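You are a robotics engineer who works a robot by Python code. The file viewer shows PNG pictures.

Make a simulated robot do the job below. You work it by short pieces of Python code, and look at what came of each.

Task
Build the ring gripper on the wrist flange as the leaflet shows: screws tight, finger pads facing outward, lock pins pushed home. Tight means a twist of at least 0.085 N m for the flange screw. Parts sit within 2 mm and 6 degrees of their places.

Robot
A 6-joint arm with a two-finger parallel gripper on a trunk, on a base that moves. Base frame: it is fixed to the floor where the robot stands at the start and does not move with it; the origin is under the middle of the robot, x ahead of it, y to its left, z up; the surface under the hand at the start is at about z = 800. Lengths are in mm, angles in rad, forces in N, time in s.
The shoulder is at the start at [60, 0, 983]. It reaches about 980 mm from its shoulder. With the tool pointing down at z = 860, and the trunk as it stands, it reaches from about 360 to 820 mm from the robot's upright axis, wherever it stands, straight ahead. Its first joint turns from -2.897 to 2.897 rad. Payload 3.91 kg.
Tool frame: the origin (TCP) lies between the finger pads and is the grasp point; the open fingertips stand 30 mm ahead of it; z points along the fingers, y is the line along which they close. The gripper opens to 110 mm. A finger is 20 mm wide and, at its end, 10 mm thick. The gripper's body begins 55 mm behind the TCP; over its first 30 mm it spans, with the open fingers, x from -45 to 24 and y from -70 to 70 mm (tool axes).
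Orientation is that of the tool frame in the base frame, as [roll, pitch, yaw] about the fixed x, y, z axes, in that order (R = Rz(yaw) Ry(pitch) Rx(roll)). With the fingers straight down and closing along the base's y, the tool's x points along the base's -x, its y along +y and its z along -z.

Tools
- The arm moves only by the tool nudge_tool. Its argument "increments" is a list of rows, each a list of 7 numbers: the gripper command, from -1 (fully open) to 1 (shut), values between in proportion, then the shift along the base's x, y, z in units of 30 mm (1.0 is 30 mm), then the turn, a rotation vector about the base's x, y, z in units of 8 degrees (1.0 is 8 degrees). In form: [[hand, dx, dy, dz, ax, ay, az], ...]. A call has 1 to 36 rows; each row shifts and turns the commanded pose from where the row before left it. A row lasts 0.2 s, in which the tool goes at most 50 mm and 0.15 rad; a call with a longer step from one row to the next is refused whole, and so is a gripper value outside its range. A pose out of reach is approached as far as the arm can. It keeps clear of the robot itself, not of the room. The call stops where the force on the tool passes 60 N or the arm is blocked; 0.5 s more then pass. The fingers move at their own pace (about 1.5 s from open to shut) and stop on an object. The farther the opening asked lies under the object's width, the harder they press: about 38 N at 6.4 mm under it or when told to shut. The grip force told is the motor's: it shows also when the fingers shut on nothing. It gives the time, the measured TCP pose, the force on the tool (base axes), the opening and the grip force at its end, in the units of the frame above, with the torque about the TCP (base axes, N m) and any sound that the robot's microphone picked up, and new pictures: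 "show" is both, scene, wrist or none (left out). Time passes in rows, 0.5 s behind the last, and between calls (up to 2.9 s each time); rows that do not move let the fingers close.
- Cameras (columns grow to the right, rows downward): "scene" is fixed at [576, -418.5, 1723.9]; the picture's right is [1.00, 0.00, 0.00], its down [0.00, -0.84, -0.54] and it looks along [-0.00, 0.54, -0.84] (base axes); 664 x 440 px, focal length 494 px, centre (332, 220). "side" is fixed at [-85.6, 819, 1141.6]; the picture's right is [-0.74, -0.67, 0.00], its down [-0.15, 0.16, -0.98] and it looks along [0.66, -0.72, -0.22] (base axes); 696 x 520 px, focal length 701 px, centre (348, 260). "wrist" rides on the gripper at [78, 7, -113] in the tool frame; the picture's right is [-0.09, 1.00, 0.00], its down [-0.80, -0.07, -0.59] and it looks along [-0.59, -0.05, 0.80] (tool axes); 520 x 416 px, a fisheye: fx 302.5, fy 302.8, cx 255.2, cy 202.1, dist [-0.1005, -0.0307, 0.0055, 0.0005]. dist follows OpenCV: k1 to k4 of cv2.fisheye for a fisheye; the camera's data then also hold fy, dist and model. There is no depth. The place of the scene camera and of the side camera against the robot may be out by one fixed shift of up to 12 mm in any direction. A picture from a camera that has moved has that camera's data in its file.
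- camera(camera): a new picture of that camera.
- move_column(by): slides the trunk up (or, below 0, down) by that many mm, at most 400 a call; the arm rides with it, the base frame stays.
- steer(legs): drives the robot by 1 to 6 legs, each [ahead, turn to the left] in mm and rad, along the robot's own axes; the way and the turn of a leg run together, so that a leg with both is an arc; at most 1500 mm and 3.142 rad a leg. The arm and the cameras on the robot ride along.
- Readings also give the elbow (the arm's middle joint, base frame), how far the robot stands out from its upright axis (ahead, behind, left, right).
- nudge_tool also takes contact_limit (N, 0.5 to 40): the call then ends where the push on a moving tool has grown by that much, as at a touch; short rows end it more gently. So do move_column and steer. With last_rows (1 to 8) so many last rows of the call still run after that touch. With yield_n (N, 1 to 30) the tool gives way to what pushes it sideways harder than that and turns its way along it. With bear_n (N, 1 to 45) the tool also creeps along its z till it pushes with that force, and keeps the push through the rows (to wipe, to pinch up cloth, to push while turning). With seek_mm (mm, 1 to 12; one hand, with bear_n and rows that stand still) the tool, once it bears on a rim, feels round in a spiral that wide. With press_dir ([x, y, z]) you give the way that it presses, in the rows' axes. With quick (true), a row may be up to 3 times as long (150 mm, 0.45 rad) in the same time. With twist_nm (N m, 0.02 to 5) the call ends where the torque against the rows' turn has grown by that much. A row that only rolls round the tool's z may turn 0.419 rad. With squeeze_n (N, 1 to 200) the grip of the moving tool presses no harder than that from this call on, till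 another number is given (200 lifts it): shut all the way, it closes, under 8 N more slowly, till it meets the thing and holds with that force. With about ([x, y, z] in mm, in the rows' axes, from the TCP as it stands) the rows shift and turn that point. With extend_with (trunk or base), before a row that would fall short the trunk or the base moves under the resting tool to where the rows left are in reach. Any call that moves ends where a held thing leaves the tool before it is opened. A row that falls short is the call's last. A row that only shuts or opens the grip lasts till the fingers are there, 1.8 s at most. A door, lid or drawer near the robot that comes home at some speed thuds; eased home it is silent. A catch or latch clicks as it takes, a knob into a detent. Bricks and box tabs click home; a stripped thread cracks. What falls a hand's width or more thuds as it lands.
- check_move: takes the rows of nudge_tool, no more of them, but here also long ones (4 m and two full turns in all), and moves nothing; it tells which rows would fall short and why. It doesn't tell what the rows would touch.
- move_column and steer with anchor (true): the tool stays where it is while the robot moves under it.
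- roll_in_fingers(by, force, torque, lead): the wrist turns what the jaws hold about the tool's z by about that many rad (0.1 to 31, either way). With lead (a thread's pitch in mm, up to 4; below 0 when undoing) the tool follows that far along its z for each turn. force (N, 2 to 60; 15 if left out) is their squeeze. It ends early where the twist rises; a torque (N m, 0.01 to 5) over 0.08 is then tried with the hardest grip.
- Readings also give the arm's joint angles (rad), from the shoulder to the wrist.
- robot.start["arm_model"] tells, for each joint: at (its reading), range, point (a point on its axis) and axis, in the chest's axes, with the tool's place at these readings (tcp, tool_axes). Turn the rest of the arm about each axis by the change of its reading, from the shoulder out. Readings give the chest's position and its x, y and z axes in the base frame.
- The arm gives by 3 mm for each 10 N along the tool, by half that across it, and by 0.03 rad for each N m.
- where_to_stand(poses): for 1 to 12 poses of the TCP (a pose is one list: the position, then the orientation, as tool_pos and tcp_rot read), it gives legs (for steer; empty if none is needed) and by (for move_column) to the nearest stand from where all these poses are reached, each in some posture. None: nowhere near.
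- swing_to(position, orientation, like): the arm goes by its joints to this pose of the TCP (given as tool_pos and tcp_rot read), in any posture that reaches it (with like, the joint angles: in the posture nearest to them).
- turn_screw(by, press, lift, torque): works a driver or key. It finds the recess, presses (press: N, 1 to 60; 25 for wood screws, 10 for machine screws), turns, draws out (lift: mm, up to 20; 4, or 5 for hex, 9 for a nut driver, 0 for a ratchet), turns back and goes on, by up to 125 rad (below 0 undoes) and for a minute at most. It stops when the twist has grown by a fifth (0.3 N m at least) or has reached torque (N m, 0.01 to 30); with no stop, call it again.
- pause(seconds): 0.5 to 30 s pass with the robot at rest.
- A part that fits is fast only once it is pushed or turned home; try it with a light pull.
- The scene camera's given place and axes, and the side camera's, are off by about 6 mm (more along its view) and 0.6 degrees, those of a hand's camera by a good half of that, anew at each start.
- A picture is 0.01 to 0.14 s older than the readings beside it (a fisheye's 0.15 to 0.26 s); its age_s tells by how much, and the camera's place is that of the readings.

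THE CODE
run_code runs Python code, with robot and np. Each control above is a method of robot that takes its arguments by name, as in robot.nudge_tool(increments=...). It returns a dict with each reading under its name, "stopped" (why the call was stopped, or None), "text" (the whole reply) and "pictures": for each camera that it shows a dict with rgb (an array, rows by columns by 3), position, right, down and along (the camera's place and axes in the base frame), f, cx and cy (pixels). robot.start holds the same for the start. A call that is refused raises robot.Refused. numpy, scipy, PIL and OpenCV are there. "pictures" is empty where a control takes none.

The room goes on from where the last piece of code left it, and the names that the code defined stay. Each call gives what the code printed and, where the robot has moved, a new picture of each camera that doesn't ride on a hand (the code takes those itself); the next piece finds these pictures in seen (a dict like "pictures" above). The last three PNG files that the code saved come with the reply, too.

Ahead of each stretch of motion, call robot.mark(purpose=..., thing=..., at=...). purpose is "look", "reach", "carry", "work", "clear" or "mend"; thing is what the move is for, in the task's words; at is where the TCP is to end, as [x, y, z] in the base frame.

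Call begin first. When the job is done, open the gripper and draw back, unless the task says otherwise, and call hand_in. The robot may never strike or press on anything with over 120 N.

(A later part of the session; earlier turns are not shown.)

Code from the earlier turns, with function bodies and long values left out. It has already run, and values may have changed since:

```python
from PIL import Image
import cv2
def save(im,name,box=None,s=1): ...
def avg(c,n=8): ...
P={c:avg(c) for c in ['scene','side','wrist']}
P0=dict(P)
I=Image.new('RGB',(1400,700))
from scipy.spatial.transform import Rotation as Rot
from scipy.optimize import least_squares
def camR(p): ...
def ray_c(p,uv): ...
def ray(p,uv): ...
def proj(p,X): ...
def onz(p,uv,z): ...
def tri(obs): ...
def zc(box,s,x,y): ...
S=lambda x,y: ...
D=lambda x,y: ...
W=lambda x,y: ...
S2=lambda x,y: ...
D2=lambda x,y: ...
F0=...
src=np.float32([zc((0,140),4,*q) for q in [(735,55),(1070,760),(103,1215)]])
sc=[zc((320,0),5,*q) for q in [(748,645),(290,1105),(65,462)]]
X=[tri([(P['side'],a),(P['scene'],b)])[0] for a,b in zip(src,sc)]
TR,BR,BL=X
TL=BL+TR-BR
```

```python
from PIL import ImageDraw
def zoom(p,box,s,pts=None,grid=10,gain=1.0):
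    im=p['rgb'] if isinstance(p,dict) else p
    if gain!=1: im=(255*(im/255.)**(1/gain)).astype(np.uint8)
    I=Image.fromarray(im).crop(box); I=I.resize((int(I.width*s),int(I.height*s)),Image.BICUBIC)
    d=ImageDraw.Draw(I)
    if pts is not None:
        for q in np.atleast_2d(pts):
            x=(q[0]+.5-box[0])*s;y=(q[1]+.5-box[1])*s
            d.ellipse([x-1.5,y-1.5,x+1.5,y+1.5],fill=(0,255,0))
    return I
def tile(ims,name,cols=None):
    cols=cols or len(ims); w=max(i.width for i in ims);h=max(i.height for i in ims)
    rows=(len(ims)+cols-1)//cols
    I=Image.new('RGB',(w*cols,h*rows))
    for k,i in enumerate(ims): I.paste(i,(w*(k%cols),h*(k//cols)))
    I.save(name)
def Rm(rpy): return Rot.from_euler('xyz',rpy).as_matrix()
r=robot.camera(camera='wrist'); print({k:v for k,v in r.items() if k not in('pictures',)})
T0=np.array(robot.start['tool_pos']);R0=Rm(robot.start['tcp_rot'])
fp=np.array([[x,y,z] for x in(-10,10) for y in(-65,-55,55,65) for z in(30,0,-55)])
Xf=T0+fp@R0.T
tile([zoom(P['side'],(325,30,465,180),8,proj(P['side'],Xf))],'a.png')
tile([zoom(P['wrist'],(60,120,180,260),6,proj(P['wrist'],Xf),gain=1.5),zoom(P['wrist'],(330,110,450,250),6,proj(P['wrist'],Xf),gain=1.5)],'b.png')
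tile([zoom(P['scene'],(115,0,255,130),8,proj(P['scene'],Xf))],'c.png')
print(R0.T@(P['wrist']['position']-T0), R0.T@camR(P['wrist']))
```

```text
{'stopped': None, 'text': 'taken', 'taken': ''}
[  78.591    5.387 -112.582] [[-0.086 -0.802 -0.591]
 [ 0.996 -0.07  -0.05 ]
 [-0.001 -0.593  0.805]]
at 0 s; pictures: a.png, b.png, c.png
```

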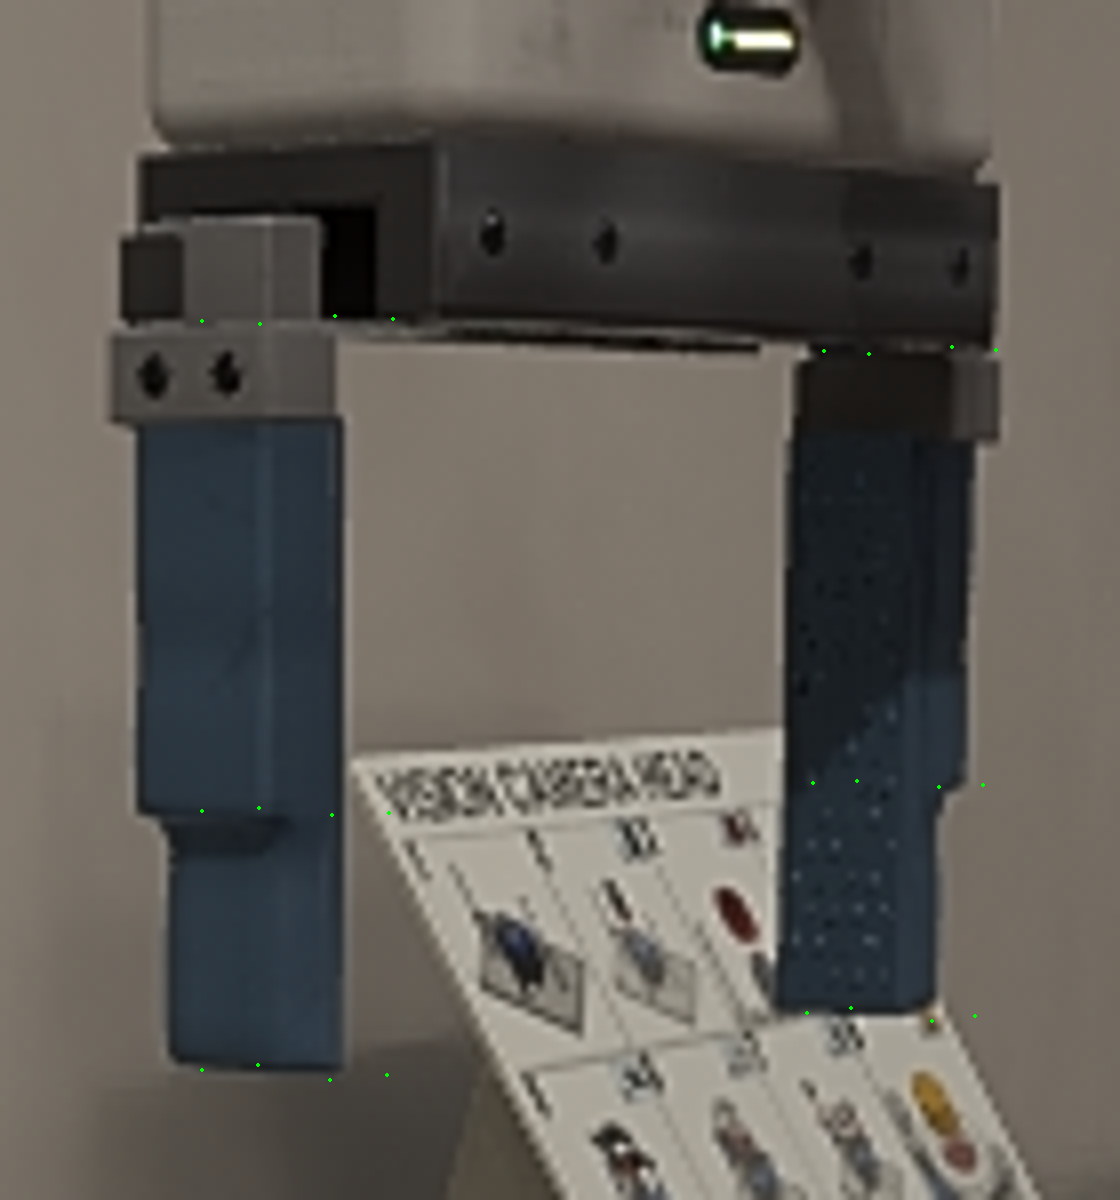

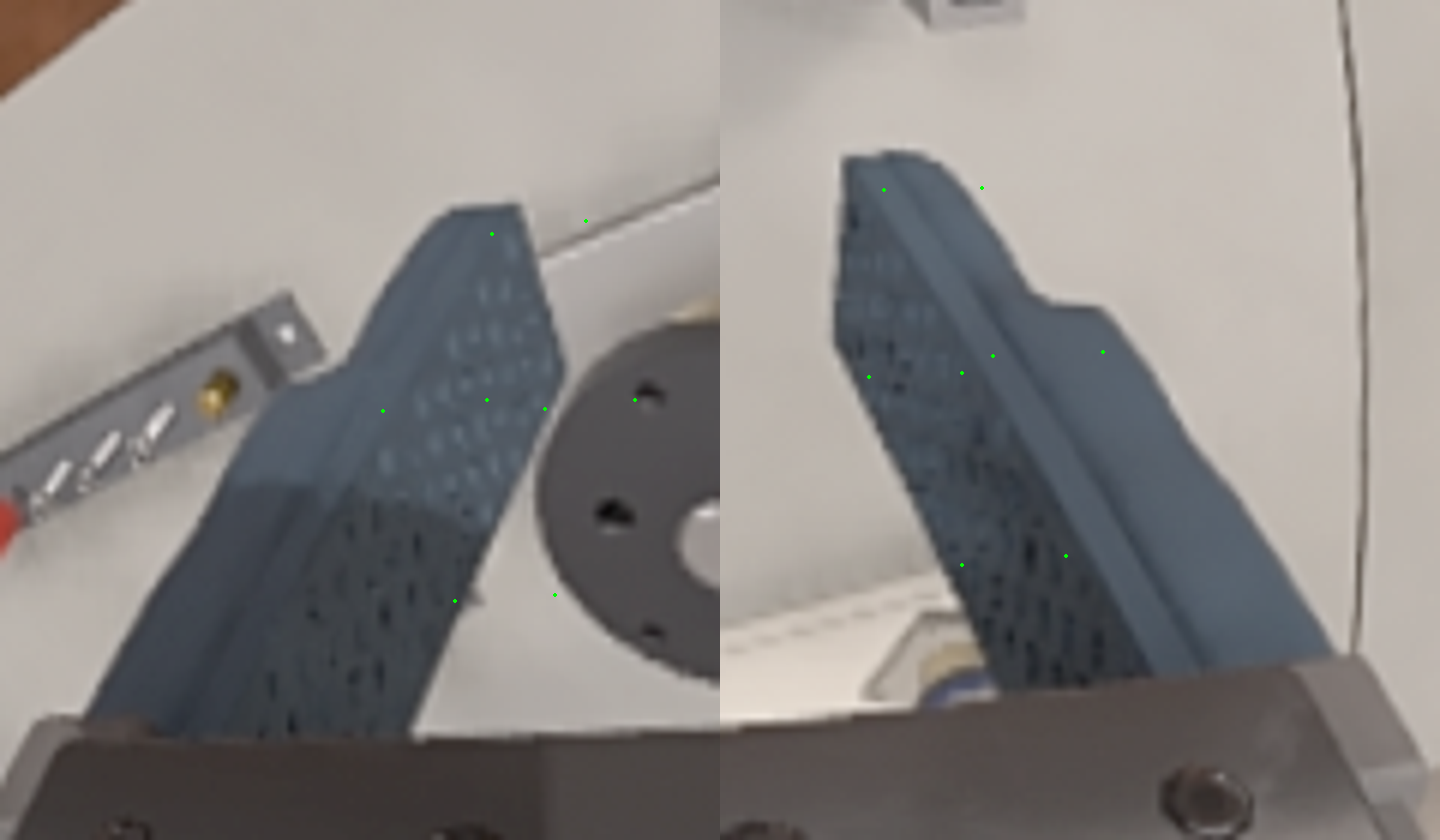

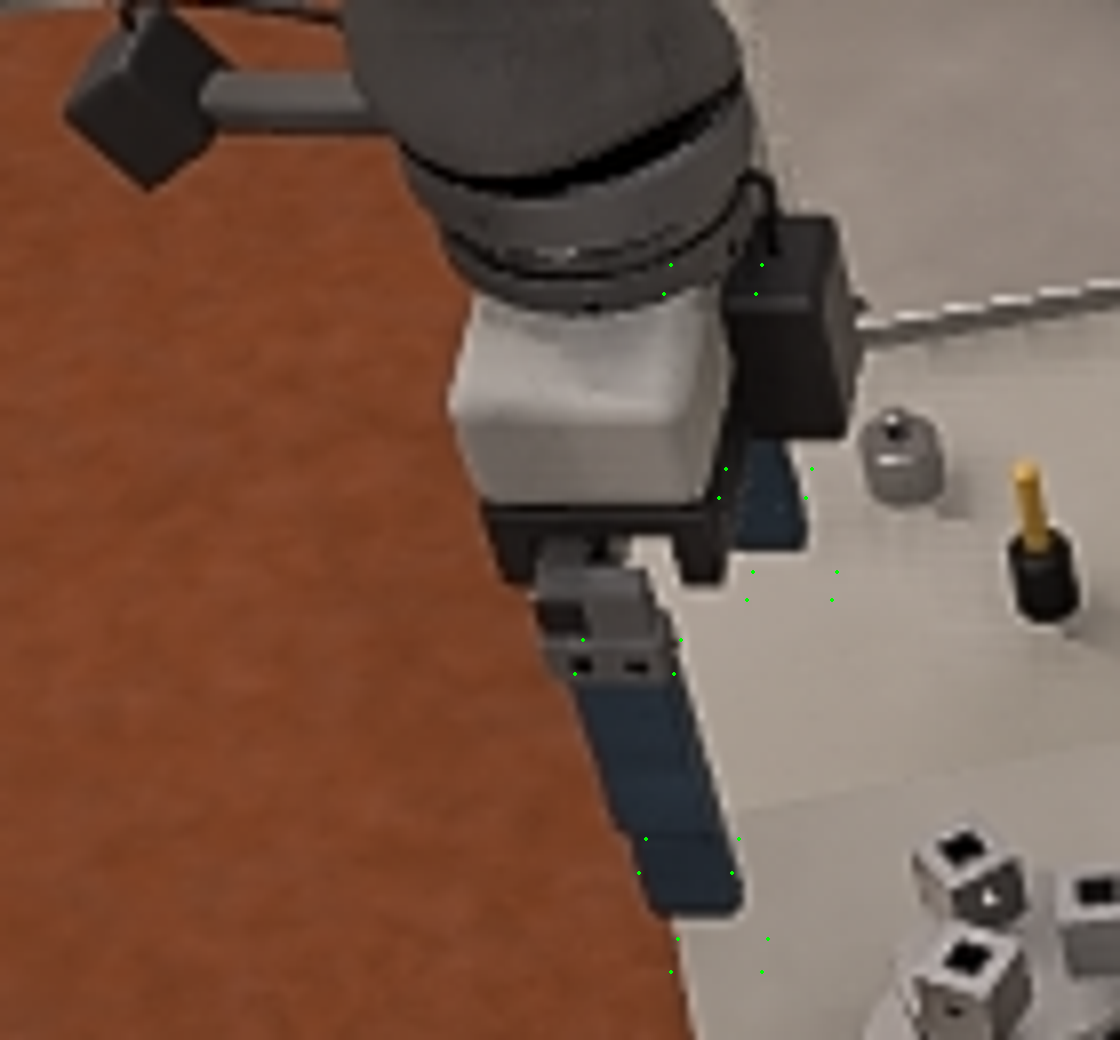

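```python
from scipy.spatial.transform import Slerp
ST={'r':robot.start,'g':-1.0}
def gcmd(w): return float(np.clip(1-2*w/110.,-1,1))
def cur(): 
    r=ST['r']; return np.array(r['tool_pos'],float),Rm(r['tcp_rot'])
def Rdown(a):  # tool x at azimuth a (deg), z down
    a=np.radians(a); x=np.array([np.cos(a),np.sin(a),0]); z=np.array([0,0,-1.]); return np.array([x,np.cross(z,x),z]).T
def rep(r,full=False):
    ST['r']=r
    if full: print(r['text']); return r
    R=Rm(r['tcp_rot'])
    ex={k:v for k,v in r.items() if k not in ('stopped','text','time_s','tool_pos','tcp_rot','contact_force','wrist_torque','finger_gap','grasp_force','joint angles','elbow','trunk travel left (down, up)','robot x, y, heading','stands out','chest position','chest axes','pictures')}
    print('t',r['time_s'],'pos',r['tool_pos'],'az %.2f'%np.degrees(np.arctan2(R[1,0],R[0,0])),'z',R[:,2],'F',r['contact_force'],'T',r['wrist_torque'],'gap',r['finger_gap'],r['grasp_force'],'stop',r['stopped'],ex)
    return r
def mkrows(wps,p0,R0,g0,v=40,w=0.135,gs=None,blend=True):
    # wps: list of (pos,R[,grip]); smooth timed path
    ps=[p0]+[np.array(q[0],float) for q in wps]; Rs=[R0]
    for q in wps: Rs.append(q[1] if q[1] is not None else Rs[-1])
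    G=[]; g=g0
    for q in wps:
        if len(q)>2 and q[2] is not None: g=q[2]
        G.append(g)
    L=[max(np.linalg.norm(ps[i+1]-ps[i])/v,np.linalg.norm(Rot.from_matrix(Rs[i+1]@Rs[i].T).as_rotvec())/w,1e-3) for i in range(len(wps))]
    cum=np.r_[0,np.cumsum(L)]; tot=cum[-1]
    if tot<0.4: sp=np.array([1.])
    elif tot<1.0: sp=np.array([1.,1.])
    else:
        n=int(np.ceil(tot-0.9)); sp=np.r_[0.5,np.ones(n),0.4]
    s=np.cumsum(sp)/sp.sum()*tot; s[-1]=tot; s=np.minimum(s,tot)
    sl=Slerp(cum,Rot.from_matrix(np.array(Rs))); ps=np.array(ps)
    rows=[];pp=p0;Rp=R0
    for t in s:
        p=np.array([np.interp(t,cum,ps[:,k]) for k in range(3)]); R=sl(t).as_matrix()
        i=min(np.searchsorted(cum,t-1e-9)-1,len(G)-1)
        rows.append([G[max(i,0)]]+list((p-pp)/30)+list(Rot.from_matrix(R@Rp.T).as_rotvec()/np.radians(8)))
        pp,Rp=p,R
    return [[float(x) for x in r] for r in rows]
def go(*wps,v=40,w=0.135,check=False,hold=0,**kw):
    p0,R0=cur(); rows=mkrows(wps,p0,R0,ST['g'],v,w)
    rows+= [[rows[-1][0],0,0,0,0,0,0]]*hold
    if check:
        print(len(rows),robot.check_move(increments=rows)['text']); return
    for i in range(0,len(rows),36):
        r=robot.nudge_tool(increments=rows[i:i+36],**kw); ST['g']=rows[i:i+36][-1][0]; rep(r)
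        if r['stopped']: break
    return r
V={}
def snap(name,n=6):
    ims=[]
    for i in range(n):
        p=robot.camera(camera='wrist')['pictures']['wrist']; ims.append(p['rgb'].astype(float))
    p=dict(p); p['rgb']=np.mean(ims,0).round().astype(np.uint8)
    p['T'],p['R']=cur(); p['gap']=ST['r']['finger_gap']; p['q']=ST['r']['joint angles']; p['r']={k:v for k,v in ST['r'].items() if k!='pictures'}
    V[name]=p
    return p
p=dict(P0['wrist']); p['T'],p['R']=cur(); p['gap']=110; p['r']=robot.start; V['v0']=p
robot.mark(purpose='reach',thing='dowel pin',at=[503,-33,860])
go(([470,140,1000],Rdown(140)))
p=snap('v1'); print(p['R'].T@(p['position']-p['T']), p['R'].T@camR(p))
save(p,'a.png',None,2.5)
```

```text
t 1.9 pos [470.2, 139.3, 999.7] az 139.97 z [-0.005 -0.002 -1.   ] F [0.3, 0.0, 0.0] T [0.0, -0.02, 0.01] gap 110.0 0.0 stop None {"joints allow a turn about the tool's z of": [1.92, -4.014]}
[  77.102    8.011 -112.107] [[-0.089 -0.801 -0.591]
 [ 0.996 -0.072 -0.053]
 [-0.    -0.594  0.805]]
at 2 s; pictures: scene, side, a.png
```

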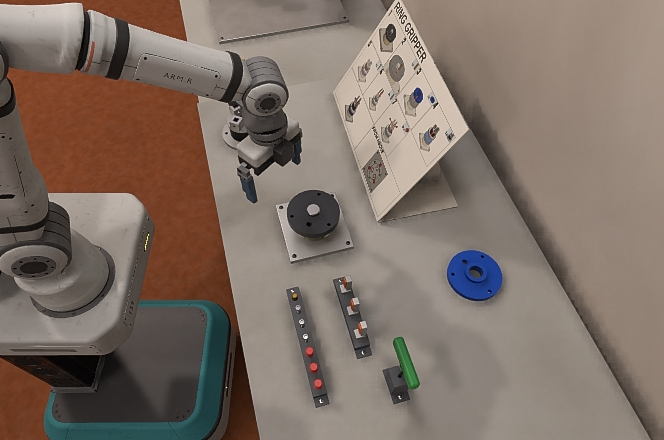

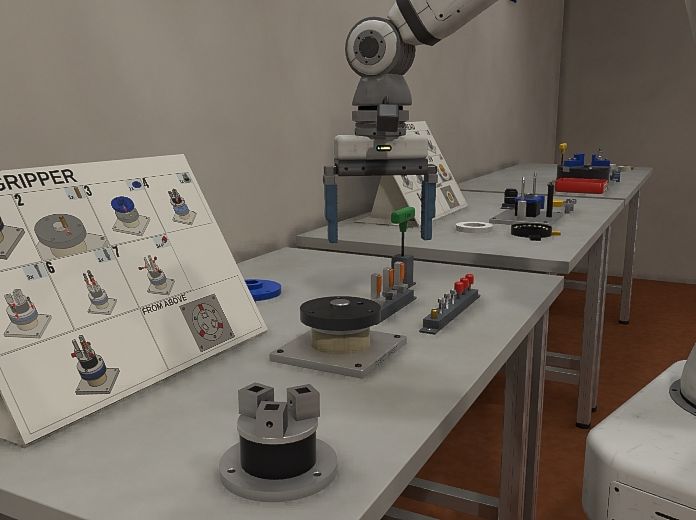

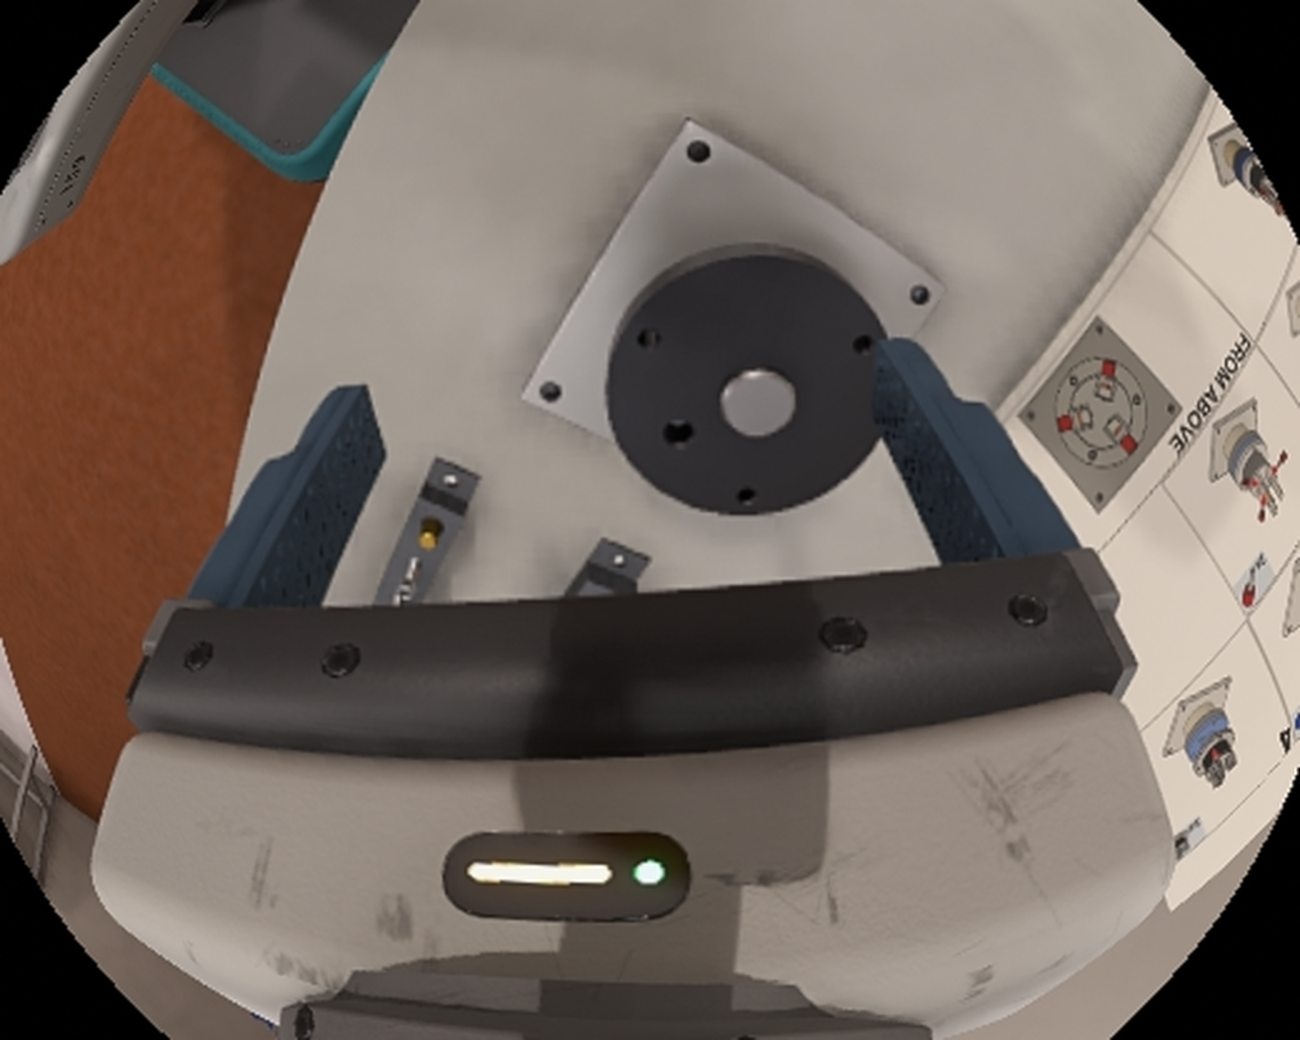

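```python
FX={'v0':P0,'v1':dict(seen)}
go(([497,45,955],Rdown(115),gcmd(80)))
p=snap('v2'); print(p['R'].T@(p['position']-p['T']), p['R'].T@camR(p)); print(ST['r']['text'])
save(p,'a.png',None,2.5)
```

```text
t 3.3 pos [497.3, 46.3, 955.0] az 115.22 z [ 0.003 -0.002 -1.   ] F [-0.3, -0.5, 0.3] T [0.0, 0.04, -0.02] gap 79.8 0.0 stop None {"joints allow a turn about the tool's z of": [1.745, -4.189]}
[  78.249    5.585 -113.627] [[-0.09  -0.802 -0.591]
 [ 0.996 -0.074 -0.052]
 [-0.001 -0.593  0.805]]
time_s: 3.3
tool_pos: [497.3, 46.3, 955.0]
tcp_rot: [3.14, 0.003, 2.011]
contact_force: [-0.3, -0.5, 0.3]
wrist_torque: [0.0, 0.04, -0.02]
finger_gap: 79.8
grasp_force: 0.0
joint angles: [-0.106, 0.229, 0.0, 2.023, -0.002, 0.888, 1.237]
elbow: [185.5, 12.9, 1362.4]
joints allow a turn about the tool's z of: [1.745, -4.189]
trunk travel left (down, up): [-408.0, 202.0]
robot x, y, heading: [1.9, 1.9, 0.0]
stands out: [557.0, 260.0, 263.0, 263.0]
chest position: [0.2, 0.4, 982.3]
chest axes: [[1.0, 0.0, 0.0], [0.0, 1.0, 0.0], [0.0, 0.0, 1.0]]
at 3 s; pictures: scene, side, a.png
```

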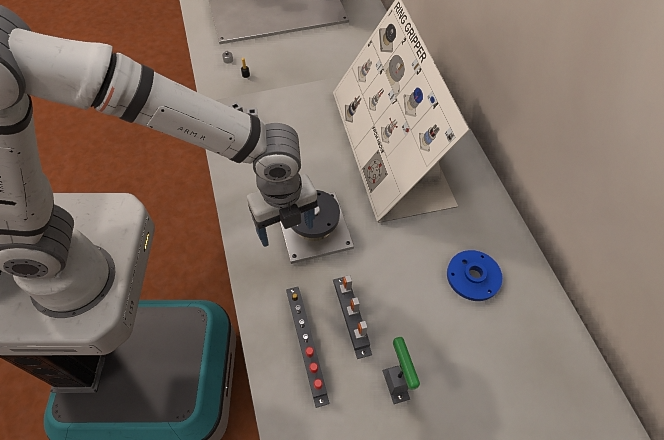

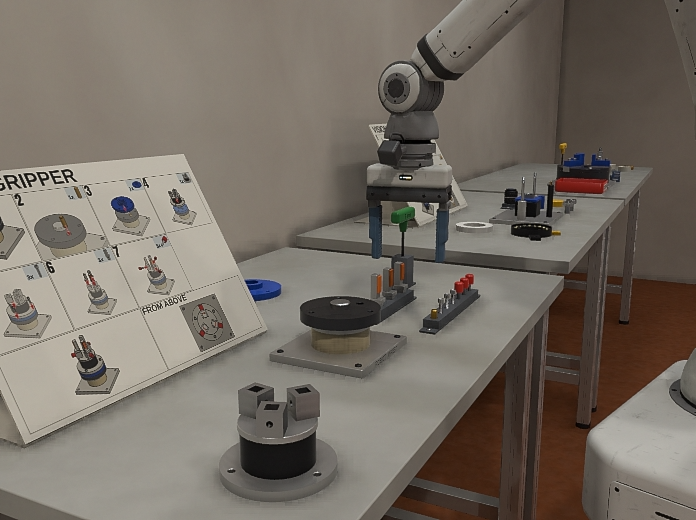

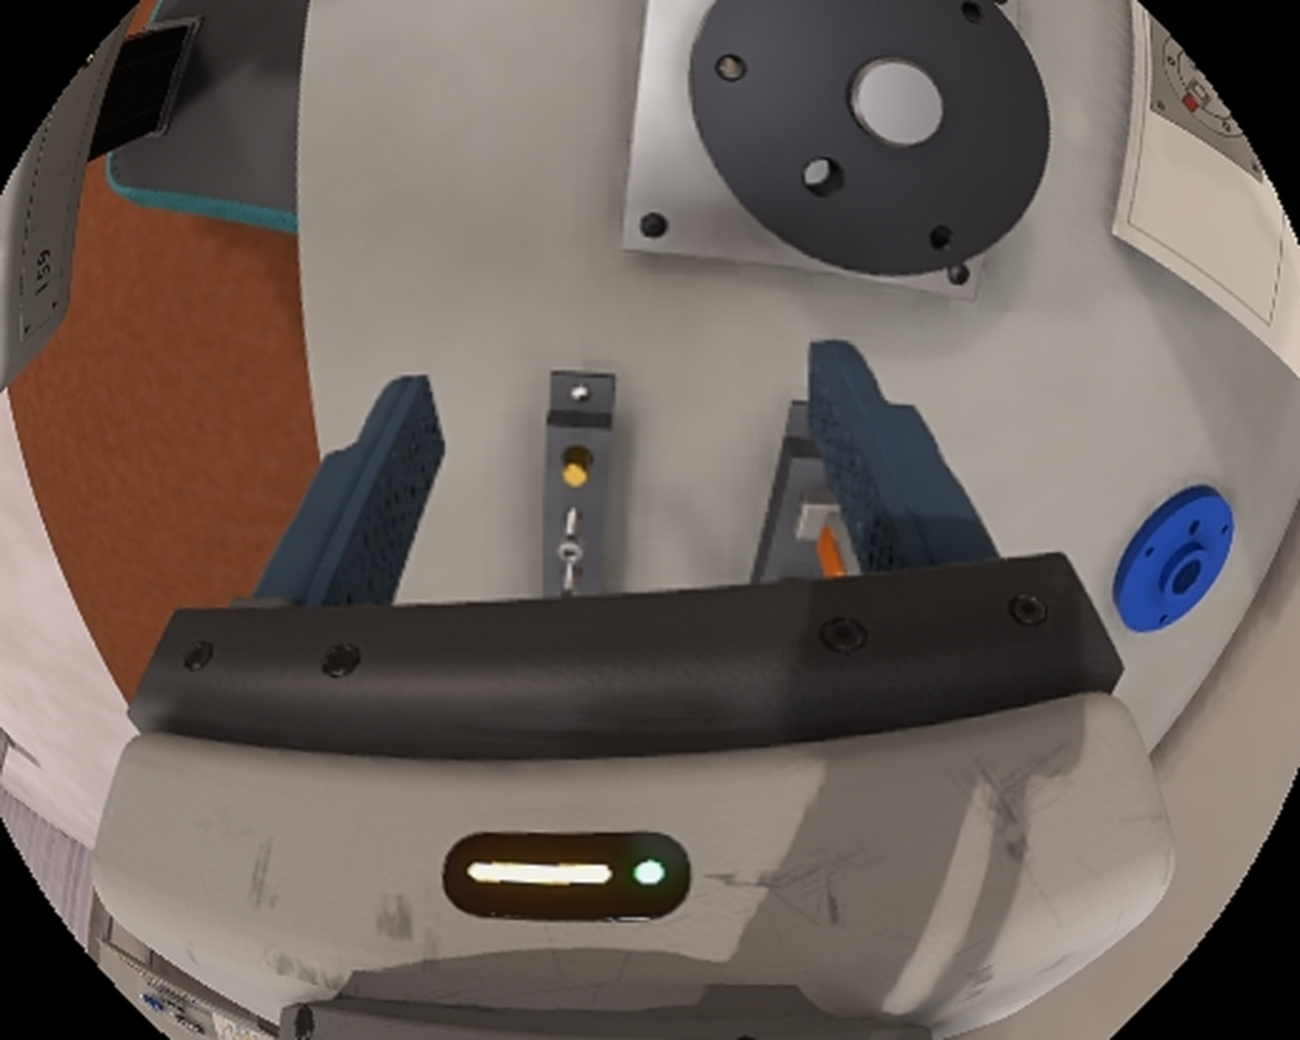

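```python
FX['v2']=dict(seen)
AM=robot.start['arm_model']
def FK(r):
    q=np.array(r['joint angles'])-np.array(AM['at'])
    R=np.eye(3);t=np.zeros(3)
    for i in range(7):
        a=np.array(AM['axis'][i]);
        if np.linalg.norm(a)<.5: continue
        a=a/np.linalg.norm(a); c=np.array(AM['point'][i]); Ri=Rot.from_rotvec(a*q[i]).as_matrix()
        t=t+R@(c-Ri@c); R=R@Ri
    C=np.array(r['chest axes']).T
    return np.array(r['chest position'])+C@(R@np.array(AM['tcp'])+t), C@R@np.array(AM['tool_axes']).T
for k,p in V.items():
    t,R=FK(p['r']); print(k,p['T'],t,Rot.from_matrix(R@p['R'].T).as_rotvec()*1000,'cam in FK',R.T@(p['position']-t),Rot.from_matrix(R.T@camR(p)).as_rotvec()*1000)
tile([zoom(V['v1'],(130,30,400,250),5,gain=1.4)],'a.png')
tile([zoom(V['v2'],(150,0,430,245),5,gain=1.4)],'b.png')
tile([zoom(V['v0'],(310,30,410,130),8,gain=1.),zoom(V['v2'],(420,170,520,270),8,gain=1.4)],'c.png')
```

```text
v0 [ 348.5  262.4 1115.6] [ 348.298  262.474 1115.48 ] [0.224 1.396 0.523] cam in FK [  78.543    5.379 -112.591] [-483.038 -525.06  1596.247]
v1 [470.2 139.3 999.7] [471.683 139.512 999.544] [-0.278  0.202 -0.487] cam in FK [  78.103    6.819 -112.26 ] [-481.577 -525.131 1597.814]
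v2 [497.3  46.3 955. ] [496.873  46.513 954.78 ] [0.665 1.107 0.775] cam in FK [  77.992    5.86  -113.765] [-482.787 -525.267 1600.661]
at 3 s; pictures: a.png, b.png, c.png
```

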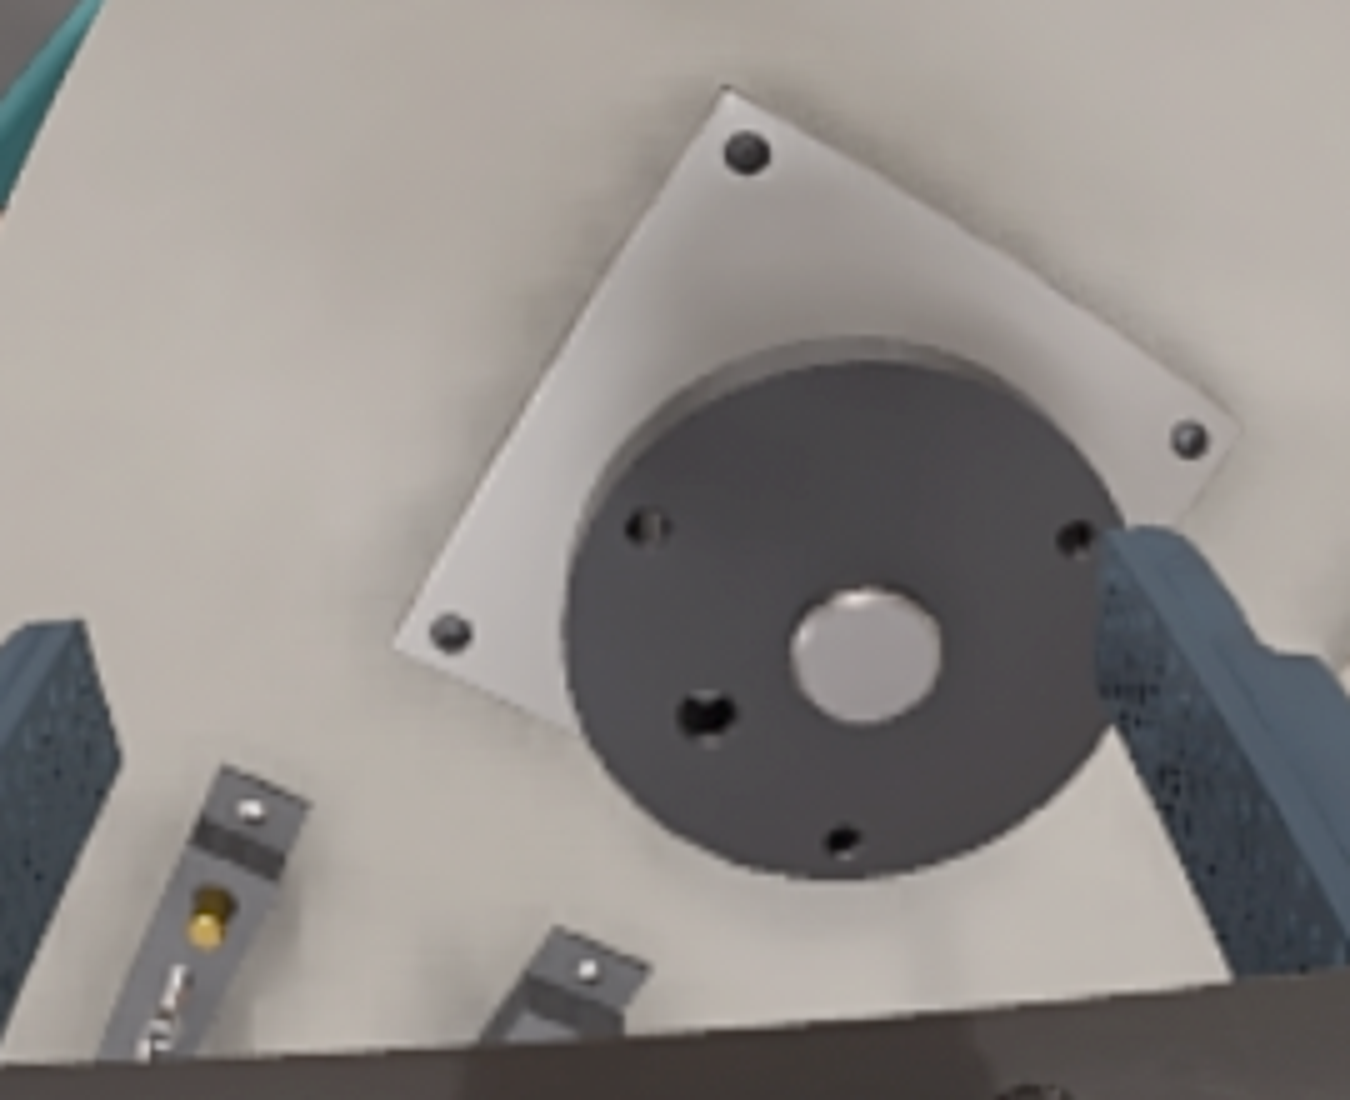

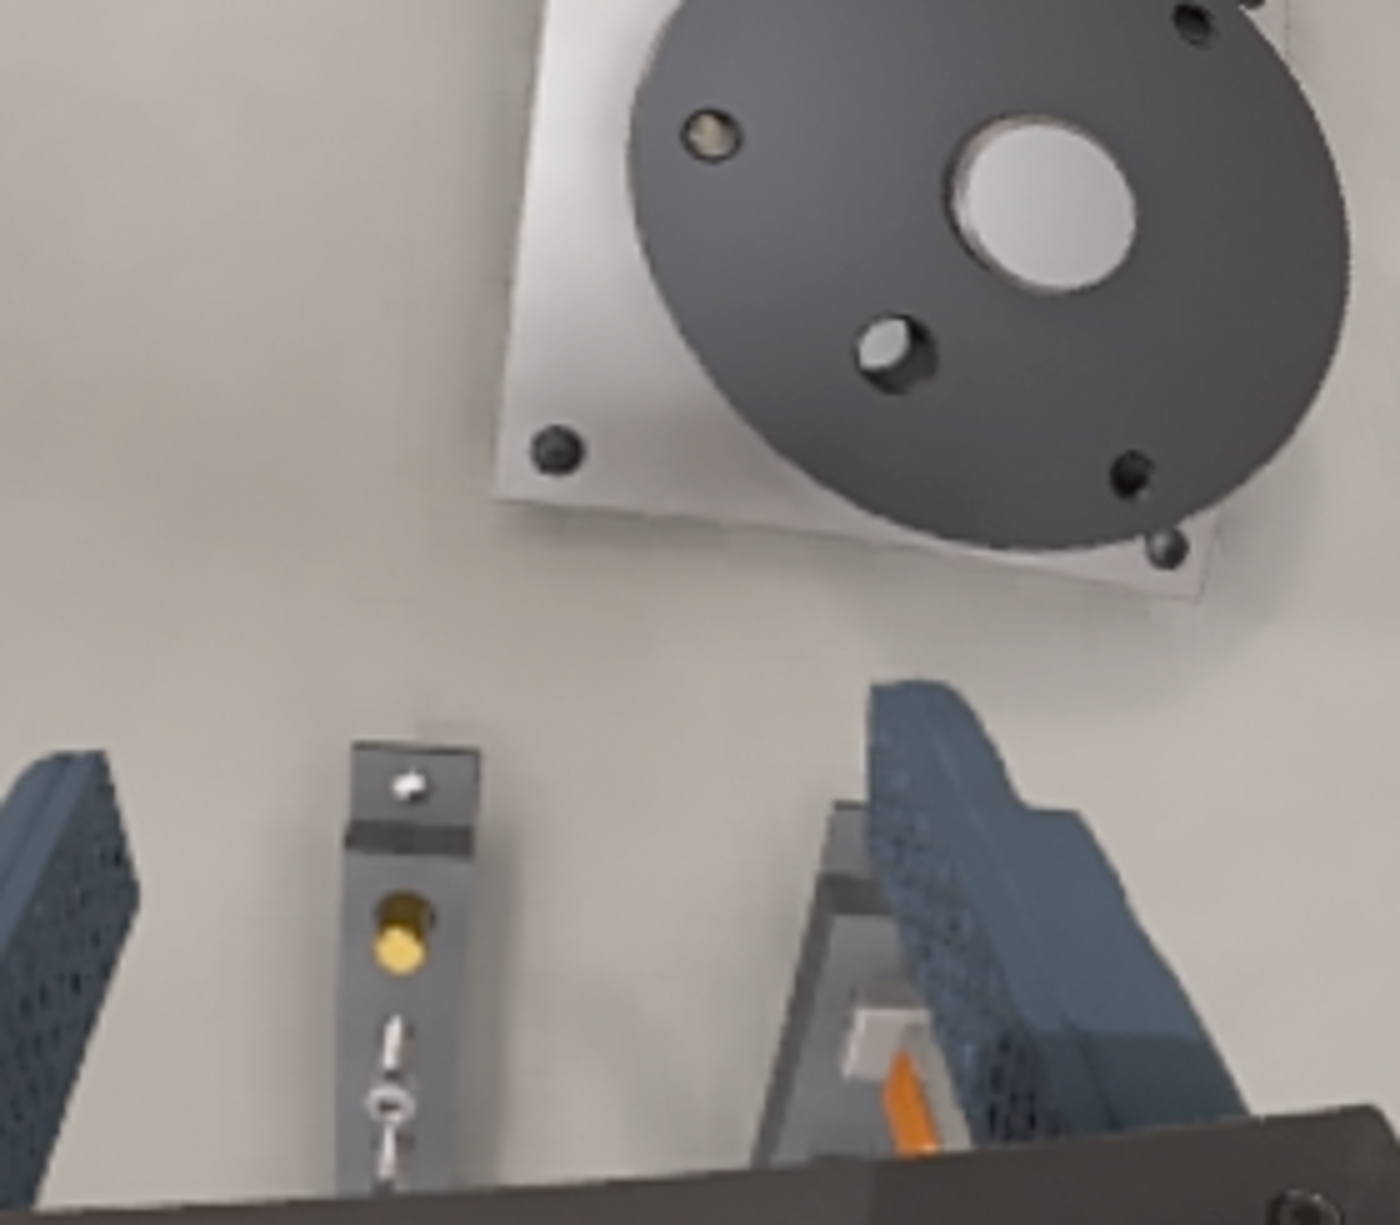

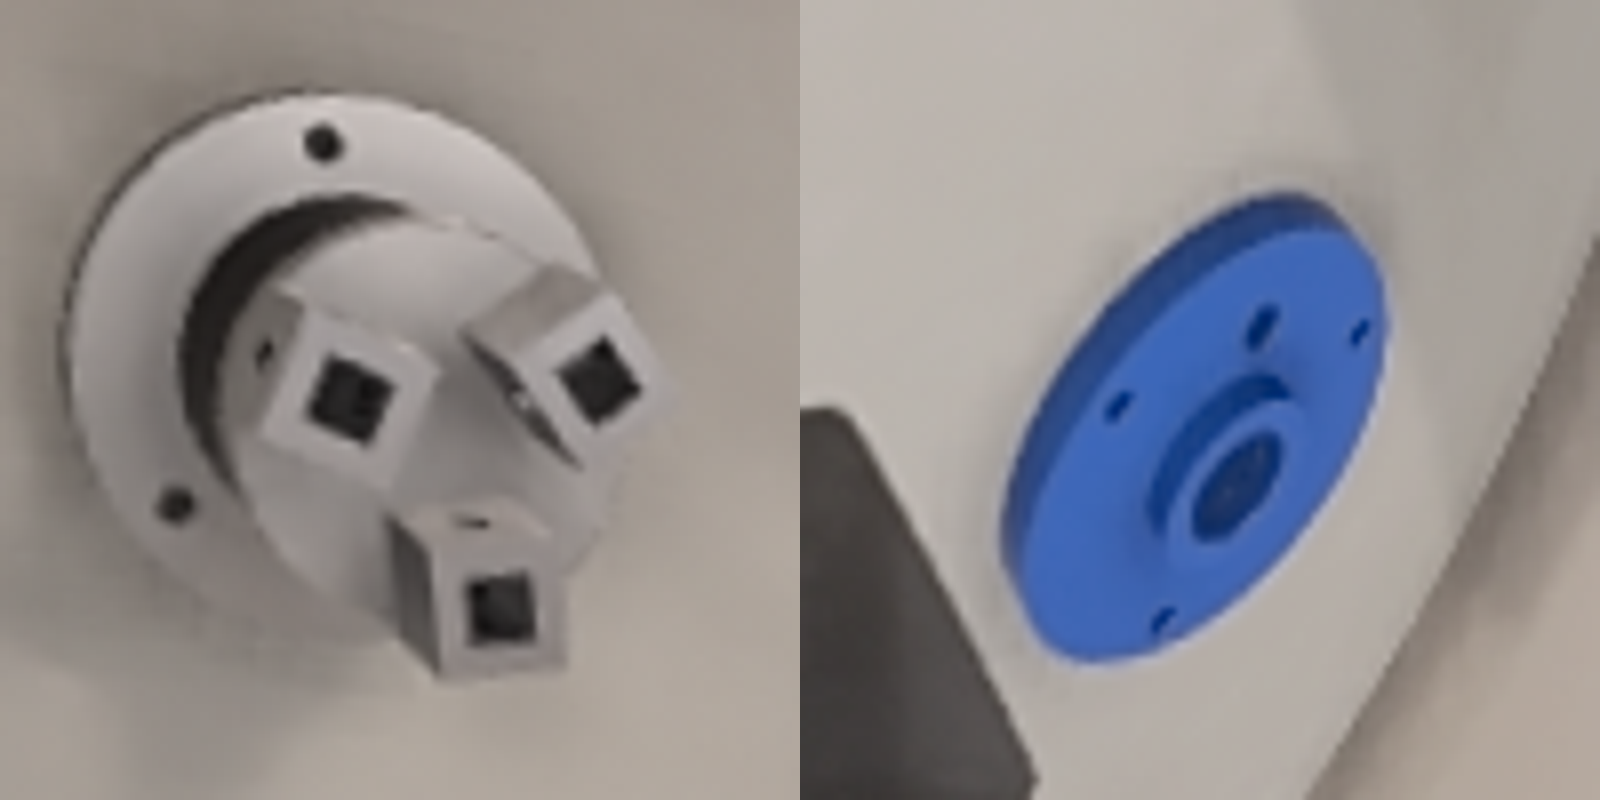

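```python
OBS={}  # name -> {view: uv}
def ob(view,f,**kw):
    for k,q in kw.items(): OBS.setdefault(k,{})[view]=np.array(f(*q))
for k,v in F0.items():
    for c,uv in v.items(): OBS.setdefault(k,{})['v0' if c=='wrist' else c]=uv
Z=lambda bx,by,s,ox=0,oy=0:(lambda x,y: zc((bx,by),s,x-ox,y-oy))
ob('v1',Z(130,30,5),pA=(747,152),pB=(1190,440),pC=(451,633),h1=(648,527),h2=(1075,538),h3=(843,840),hd=(707,716),boss=(866,657),dowel=(206,931),r1=(252,810),r2=(588,969))
ob('v2',Z(150,0,5),pC=(557,450),pD=(1166,548),h1=(712,135),h2=(1193,24),h3=(1132,474),hd=(895,354),boss=(1046,205),dowel=(401,949),r1=(410,786),s1=(390,1104))
ob('scene',S,pD=(912,748)); ob('scene',S2,r2=(528,143),s1=(230,331))
ob('side',D2,s1=(729,826))
ob('v2',Z(420,170,8,800),a1=(1119,407),ad=(1263,327),a2=(1360,332),a3=(1163,622),ac=(1238,489))
ob('scene',Z(440,240,10),a1=(127,343),ad=(246,218),a2=(423,165),a3=(494,515),ac=(361,319))
ob('v0',Z(310,30,8),b1=(323,144),b2=(176,505),j1=(351,399),j2=(598,381),j3=(501,609))
ob('scene',Z(210,90,10,700),b1=(864,432),b2=(1151,521),j1=(961,298),j2=(954,160),j3=(1121,214))
ob('side',D,b1=(585,1018),j1=(516,602),j2=(358,685),j3=(281,596))
# finger corners in the hand camera: (sx,sy,gap,uv)
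FC=[(1,-1,110,Z(130,30,5)(82,620)),(-1,-1,110,Z(130,30,5)(121,765)),(1,1,110,Z(330,110,6,720)(843,157)),(-1,1,110,Z(330,110,6,720)(835,343))]
FC+=[(a,b,79.9,Z(150,0,5)(*q)) for a,b,q in [(1,-1,(104,751)),(-1,-1,(139,900)),(1,1,(871,684)),(-1,1,(866,838))]]
TF=[('side','v0',(-10,-55,30),Z(325,30,8)(777,1010)),('side','v0',(10,55,30),Z(325,30,8)(342,1068))]
Rhe0=Rot.from_matrix([p['R'].T@camR(p) for p in V.values()]).mean().as_matrix(); the0=np.array([78,6.7,-113.])
def fused(p):
    t,R=FK(p['r']); U,_,Vt=np.linalg.svd(camR(p)); Rc=U@Vt@Rhe0.T
    Rr=Rot.from_matrix([p['R'],R,Rc]).mean().as_matrix()
    return (p['T']+t+(p['position']-Rr@the0))/3,Rr
def mkcam(p,pos,R):
    q=dict(p); q['position']=pos; q['right'],q['down'],q['along']=R.T; return q
PT={}; EXTRA=[]
def BA(wf=1.0,verbose=True):
    global CAM,HE,TP,PT
    names=[k for k in OBS if len(OBS[k])>=2]
    views=[k for k in V if any(k in OBS[n] for n in names)]
    fu={k:fused(V[k]) for k in views}
    def unpack(x):
        th=the0+x[:3]; Rh=Rot.from_rotvec(x[3:6]/1000).as_matrix()@Rhe0
        C={};T={};i=8
        for c in['scene','side']:
            U,_,Vt=np.linalg.svd(camR(P0[c]))
            C[c]=mkcam(P0[c],P0[c]['position']+x[i:i+3],Rot.from_rotvec(x[i+3:i+6]/1000).as_matrix()@U@Vt); i+=6
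        for k in views:
            t=fu[k][0]+x[i:i+3];R=Rot.from_rotvec(x[i+3:i+6]/1000).as_matrix()@fu[k][1]; i+=6
            T[k]=(t,R); C[k]=mkcam(V[k],t+R@th,R@Rh)
        return (th,Rh),C,T,dict(zip(names,x[i:].reshape(-1,3)))
    def res(x):
        he,C,T,X=unpack(x); r=[x[:3]/4,x[3:6]/7,[x[6]/.7,x[7]/.5]]
        for i in(8,14): r+=[x[i:i+3]/10,x[i+3:i+6]/10]
        for j in range(len(views)): i=20+6*j; r+=[x[i:i+3]/.45,x[i+3:i+6]/1.0]
        for c in C:
            ns=[n for n in names if c in OBS[n]]
            r.append(((proj(C[c],[X[n] for n in ns])-np.array([OBS[n][c] for n in ns]))/.3).ravel())
        h=mkcam(V['v0'],*he)
        r.append(((proj(h,[[a*(10+x[6]),b*(g/2+x[7]),30] for a,b,g,_ in FC])-np.array([f[3] for f in FC]))/.5*wf).ravel())
        for c,k,q,uv in TF: r.append((proj(C[c],T[k][0]+T[k][1]@np.array(q))[0]-uv)/.7)
        for e in EXTRA: r.append(np.atleast_1d(e(X)))
        return np.concatenate(r)
    cams={**V,'scene':P0['scene'],'side':P0['side']}
    x0=np.r_[np.zeros(20+6*len(views)),np.concatenate([PT[n] if n in PT else tri([(cams[c],uv) for c,uv in OBS[n].items()])[0] for n in names])]
    s=least_squares(res,x0,loss='soft_l1',f_scale=2)
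    HE,CAM,TP,PT=unpack(s.x); sd=np.sqrt(np.diag(np.linalg.inv(s.jac.T@s.jac)))
    print('cost',s.cost,len(s.fun)-len(x0),'he',s.x[:8],'sd',sd[:8])
    if verbose:
        print('fixed',s.x[8:14],s.x[14:20])
        for j,k in enumerate(views): print(k,s.x[20+6*j:26+6*j])
        sdp=sd[20+6*len(views):].reshape(-1,3)
        for n,e in zip(names,sdp):
            if verbose is True or n in verbose: print(n,PT[n].round(2),e.round(2),{c:round(float(np.linalg.norm(proj(CAM[c],PT[n])[0]-uv)),1) for c,uv in OBS[n].items()})
BA(0.01,False);BA()
h=mkcam(V['v0'],*HE);print(proj(h,[[a*10,b*g/2,30] for a,b,g,_ in FC])-np.array([f[3] for f in FC]))
```

```text
cost 25.767557750605242 105 he [-1.958  2.445  0.117 -0.906 -2.162 -2.782 -0.001  0.003] sd [1.531 1.168 1.317 2.625 3.043 4.298 0.699 0.499]
cost 33.890994085646426 105 he [-2.694  4.043  1.012 -0.746 -3.019  1.036 -0.39   1.078] sd [0.701 0.408 0.914 2.196 2.447 1.976 0.136 0.329]
fixed [  1.979 -19.402  13.319 -10.035  -2.152 -11.195] [-7.098  2.982  1.399 -1.416  5.585 -1.305]
v0 [ 0.356 -0.389  0.051 -0.981 -0.309 -0.915]
v1 [-0.093  0.333  0.041  1.099 -0.184  0.054]
v2 [-0.237  0.067 -0.118 -0.331  0.17   1.07 ]
pA [469.63 179.85 809.52] [0.6  0.64 1.48] {'scene': 0.3, 'side': 0.1, 'v0': 0.2, 'v1': 0.3}
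pB [584.62 210.61 808.09] [0.93 0.78 1.72] {'side': 0.1, 'v0': 0.2, 'v1': 0.2}
pC [503.24  56.09 809.94] [0.59 0.75 1.6 ] {'scene': 0.2, 'side': 0.1, 'v1': 0.2, 'v2': 0.2}
h1 [499.48 121.61 863.29] [0.52 0.59 1.34] {'scene': 0.2, 'side': 0.3, 'v0': 0.5, 'v1': 0.1, 'v2': 0.3}
h2 [555.89 178.05 862.84] [0.69 0.65 1.41] {'scene': 0.3, 'side': 0.1, 'v0': 0.2, 'v1': 0.2, 'v2': 0.2}
h3 [576.42 101.22 863.53] [0.76 0.7  1.51] {'scene': 0.1, 'side': 0.3, 'v0': 0.2, 'v1': 0.2, 'v2': 0.2}
hd [535.45 101.61 863.33] [0.61 0.65 1.43] {'scene': 0.2, 'side': 0.3, 'v0': 0.1, 'v1': 0.2, 'v2': 0.2}
boss [544.03 133.66 869.98] [0.64 0.63 1.4 ] {'scene': 0.1, 'side': 0.2, 'v0': 0.3, 'v1': 0.3, 'v2': 0.4}
dowel [508.   -42.41 826.97] [0.64 1.02 1.62] {'scene': 0.2, 'side': 0.1, 'v0': 0.5, 'v1': 0.2, 'v2': 0.1}
r1 [501.36 -21.17 802.14] [0.64 0.96 1.7 ] {'scene': 0.3, 'side': 0.4, 'v0': 0.3, 'v1': 0.3, 'v2': 0.1}
r2 [599.02   1.46 801.84] [1.01 1.06 1.91] {'v1': 0.3, 'scene': 0.5}
pD [617.4   86.4  810.29] [1.06 0.82 1.93] {'v2': 0.0, 'scene': 0.1}
s1 [515.44 -71.29 838.04] [0.69 1.14 1.63] {'v2': 0.2, 'scene': 0.2, 'side': 0.2}
a1 [832.97  10.46 810.02] [2.04 1.29 2.12] {'v2': 0.0, 'scene': 0.0}
ad [862.3   39.77 809.78] [2.21 1.29 2.17] {'v2': 0.1, 'scene': 0.1}
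a2 [901.5   51.71 809.84] [2.42 1.35 2.23] {'v2': 0.0, 'scene': 0.0}
a3 [902.37 -28.64 810.48] [2.41 1.49 2.26] {'v2': 0.1, 'scene': 0.1}
ac [879.3   10.95 819.21] [2.27 1.36 2.16] {'v2': 0.1, 'scene': 0.1}
b1 [321.79 404.95 807.01] [0.86 1.   1.65] {'v0': 0.1, 'scene': 0.1, 'side': 0.1}
b2 [395.25 374.1  808.05] [0.9  1.06 2.08] {'v0': 0.1, 'scene': 0.2}
j1 [357.58 387.3  873.23] [0.77 0.9  1.34] {'v0': 0.2, 'scene': 0.3, 'side': 0.2}
j2 [351.99 432.16 872.98] [0.86 1.04 1.41] {'v0': 0.2, 'scene': 0.1, 'side': 0.1}
j3 [393.6  414.92 872.64] [0.85 0.97 1.39] {'v0': 0.1, 'scene': 0.1, 'side': 0.1}
[[ 1.338 -1.126]
 [ 2.114 -0.213]
 [-1.511 -0.58 ]
 [-2.121  0.54 ]
 [ 1.603 -0.807]
 [ 2.23   0.34 ]
 [-2.174 -0.348]
 [-1.714  1.523]]
at 3 s; pictures: none, as the robot has not moved
```

```python
def raw():
    r=ST['r']; return np.array(r['tool_pos'],float),Rm(r['tcp_rot'])
def snap(name,n=6):
    ims=[]
    for i in range(n):
        p=robot.camera(camera='wrist')['pictures']['wrist']; ims.append(p['rgb'].astype(float))
    p=dict(p); p['rgb']=np.mean(ims,0).round().astype(np.uint8)
    p['T'],p['R']=raw(); p['gap']=ST['r']['finger_gap']; p['r']={k:v for k,v in ST['r'].items() if k!='pictures'}
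    if name: V[name]=p
    return p
def cur(): return fused(snap(None,1))
def wc(k):
    if k in CAM: return CAM[k]
    t,R=fused(V[k]); return mkcam(V[k],t+R@HE[0],R@HE[1])
def hc(k): return mkcam(V[k],*HE)   # camera in tool frame
def fc(c,n=4):
    q=dict(CAM[c]); q['rgb']=np.mean([robot.camera(camera=c)['pictures'][c]['rgb'].astype(float) for i in range(n)],0).round().astype(np.uint8); return q
def circ(c,r,n=24,ax=(0,0,1)):
    ax=np.array(ax,float);ax/=np.linalg.norm(ax); u=np.cross(ax,[0.3,0.9,0.1]);u/=np.linalg.norm(u);w=np.cross(ax,u)
    a=np.linspace(0,2*np.pi,n,endpoint=False); return np.array(c)+r*(np.outer(np.cos(a),u)+np.outer(np.sin(a),w))
robot.mark(purpose='reach',thing='dowel pin',at=[508,-42.4,850])
go(([506,-35,900],Rdown(105),gcmd(24)),([508,-42.4,870],None),hold=1)
snap('v3'); print(cur()[0])
c=wc('v3')
save(V['v3'],'a.png',None,2.5)
tile([zoom(c,(170,60,400,240),6,proj(c,np.vstack([circ(PT['dowel'],4,12),PT['s1'],PT['r1'],PT['r2']])),gain=1.3)],'b.png')
s=fc('side');t,R=cur()
tile([zoom(s,(400,260,490,345),10,proj(s,t+np.array([[a,b,30] for a in(-10,10) for b in(-12,12)])@R.T))],'c.png')
```

```text
t 4.9 pos [511.3, -43.3, 868.4] az 105.08 z [ 0.     0.004 -1.   ] F [-0.2, 0.2, 0.1] T [0.0, 0.02, 0.01] gap 24.3 0.0 stop None {"joints allow a turn about the tool's z of": [1.745, -4.189]}
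[510.286 -43.273 868.27 ]
at 5 s; pictures: scene, side, a.png, b.png, c.png
```

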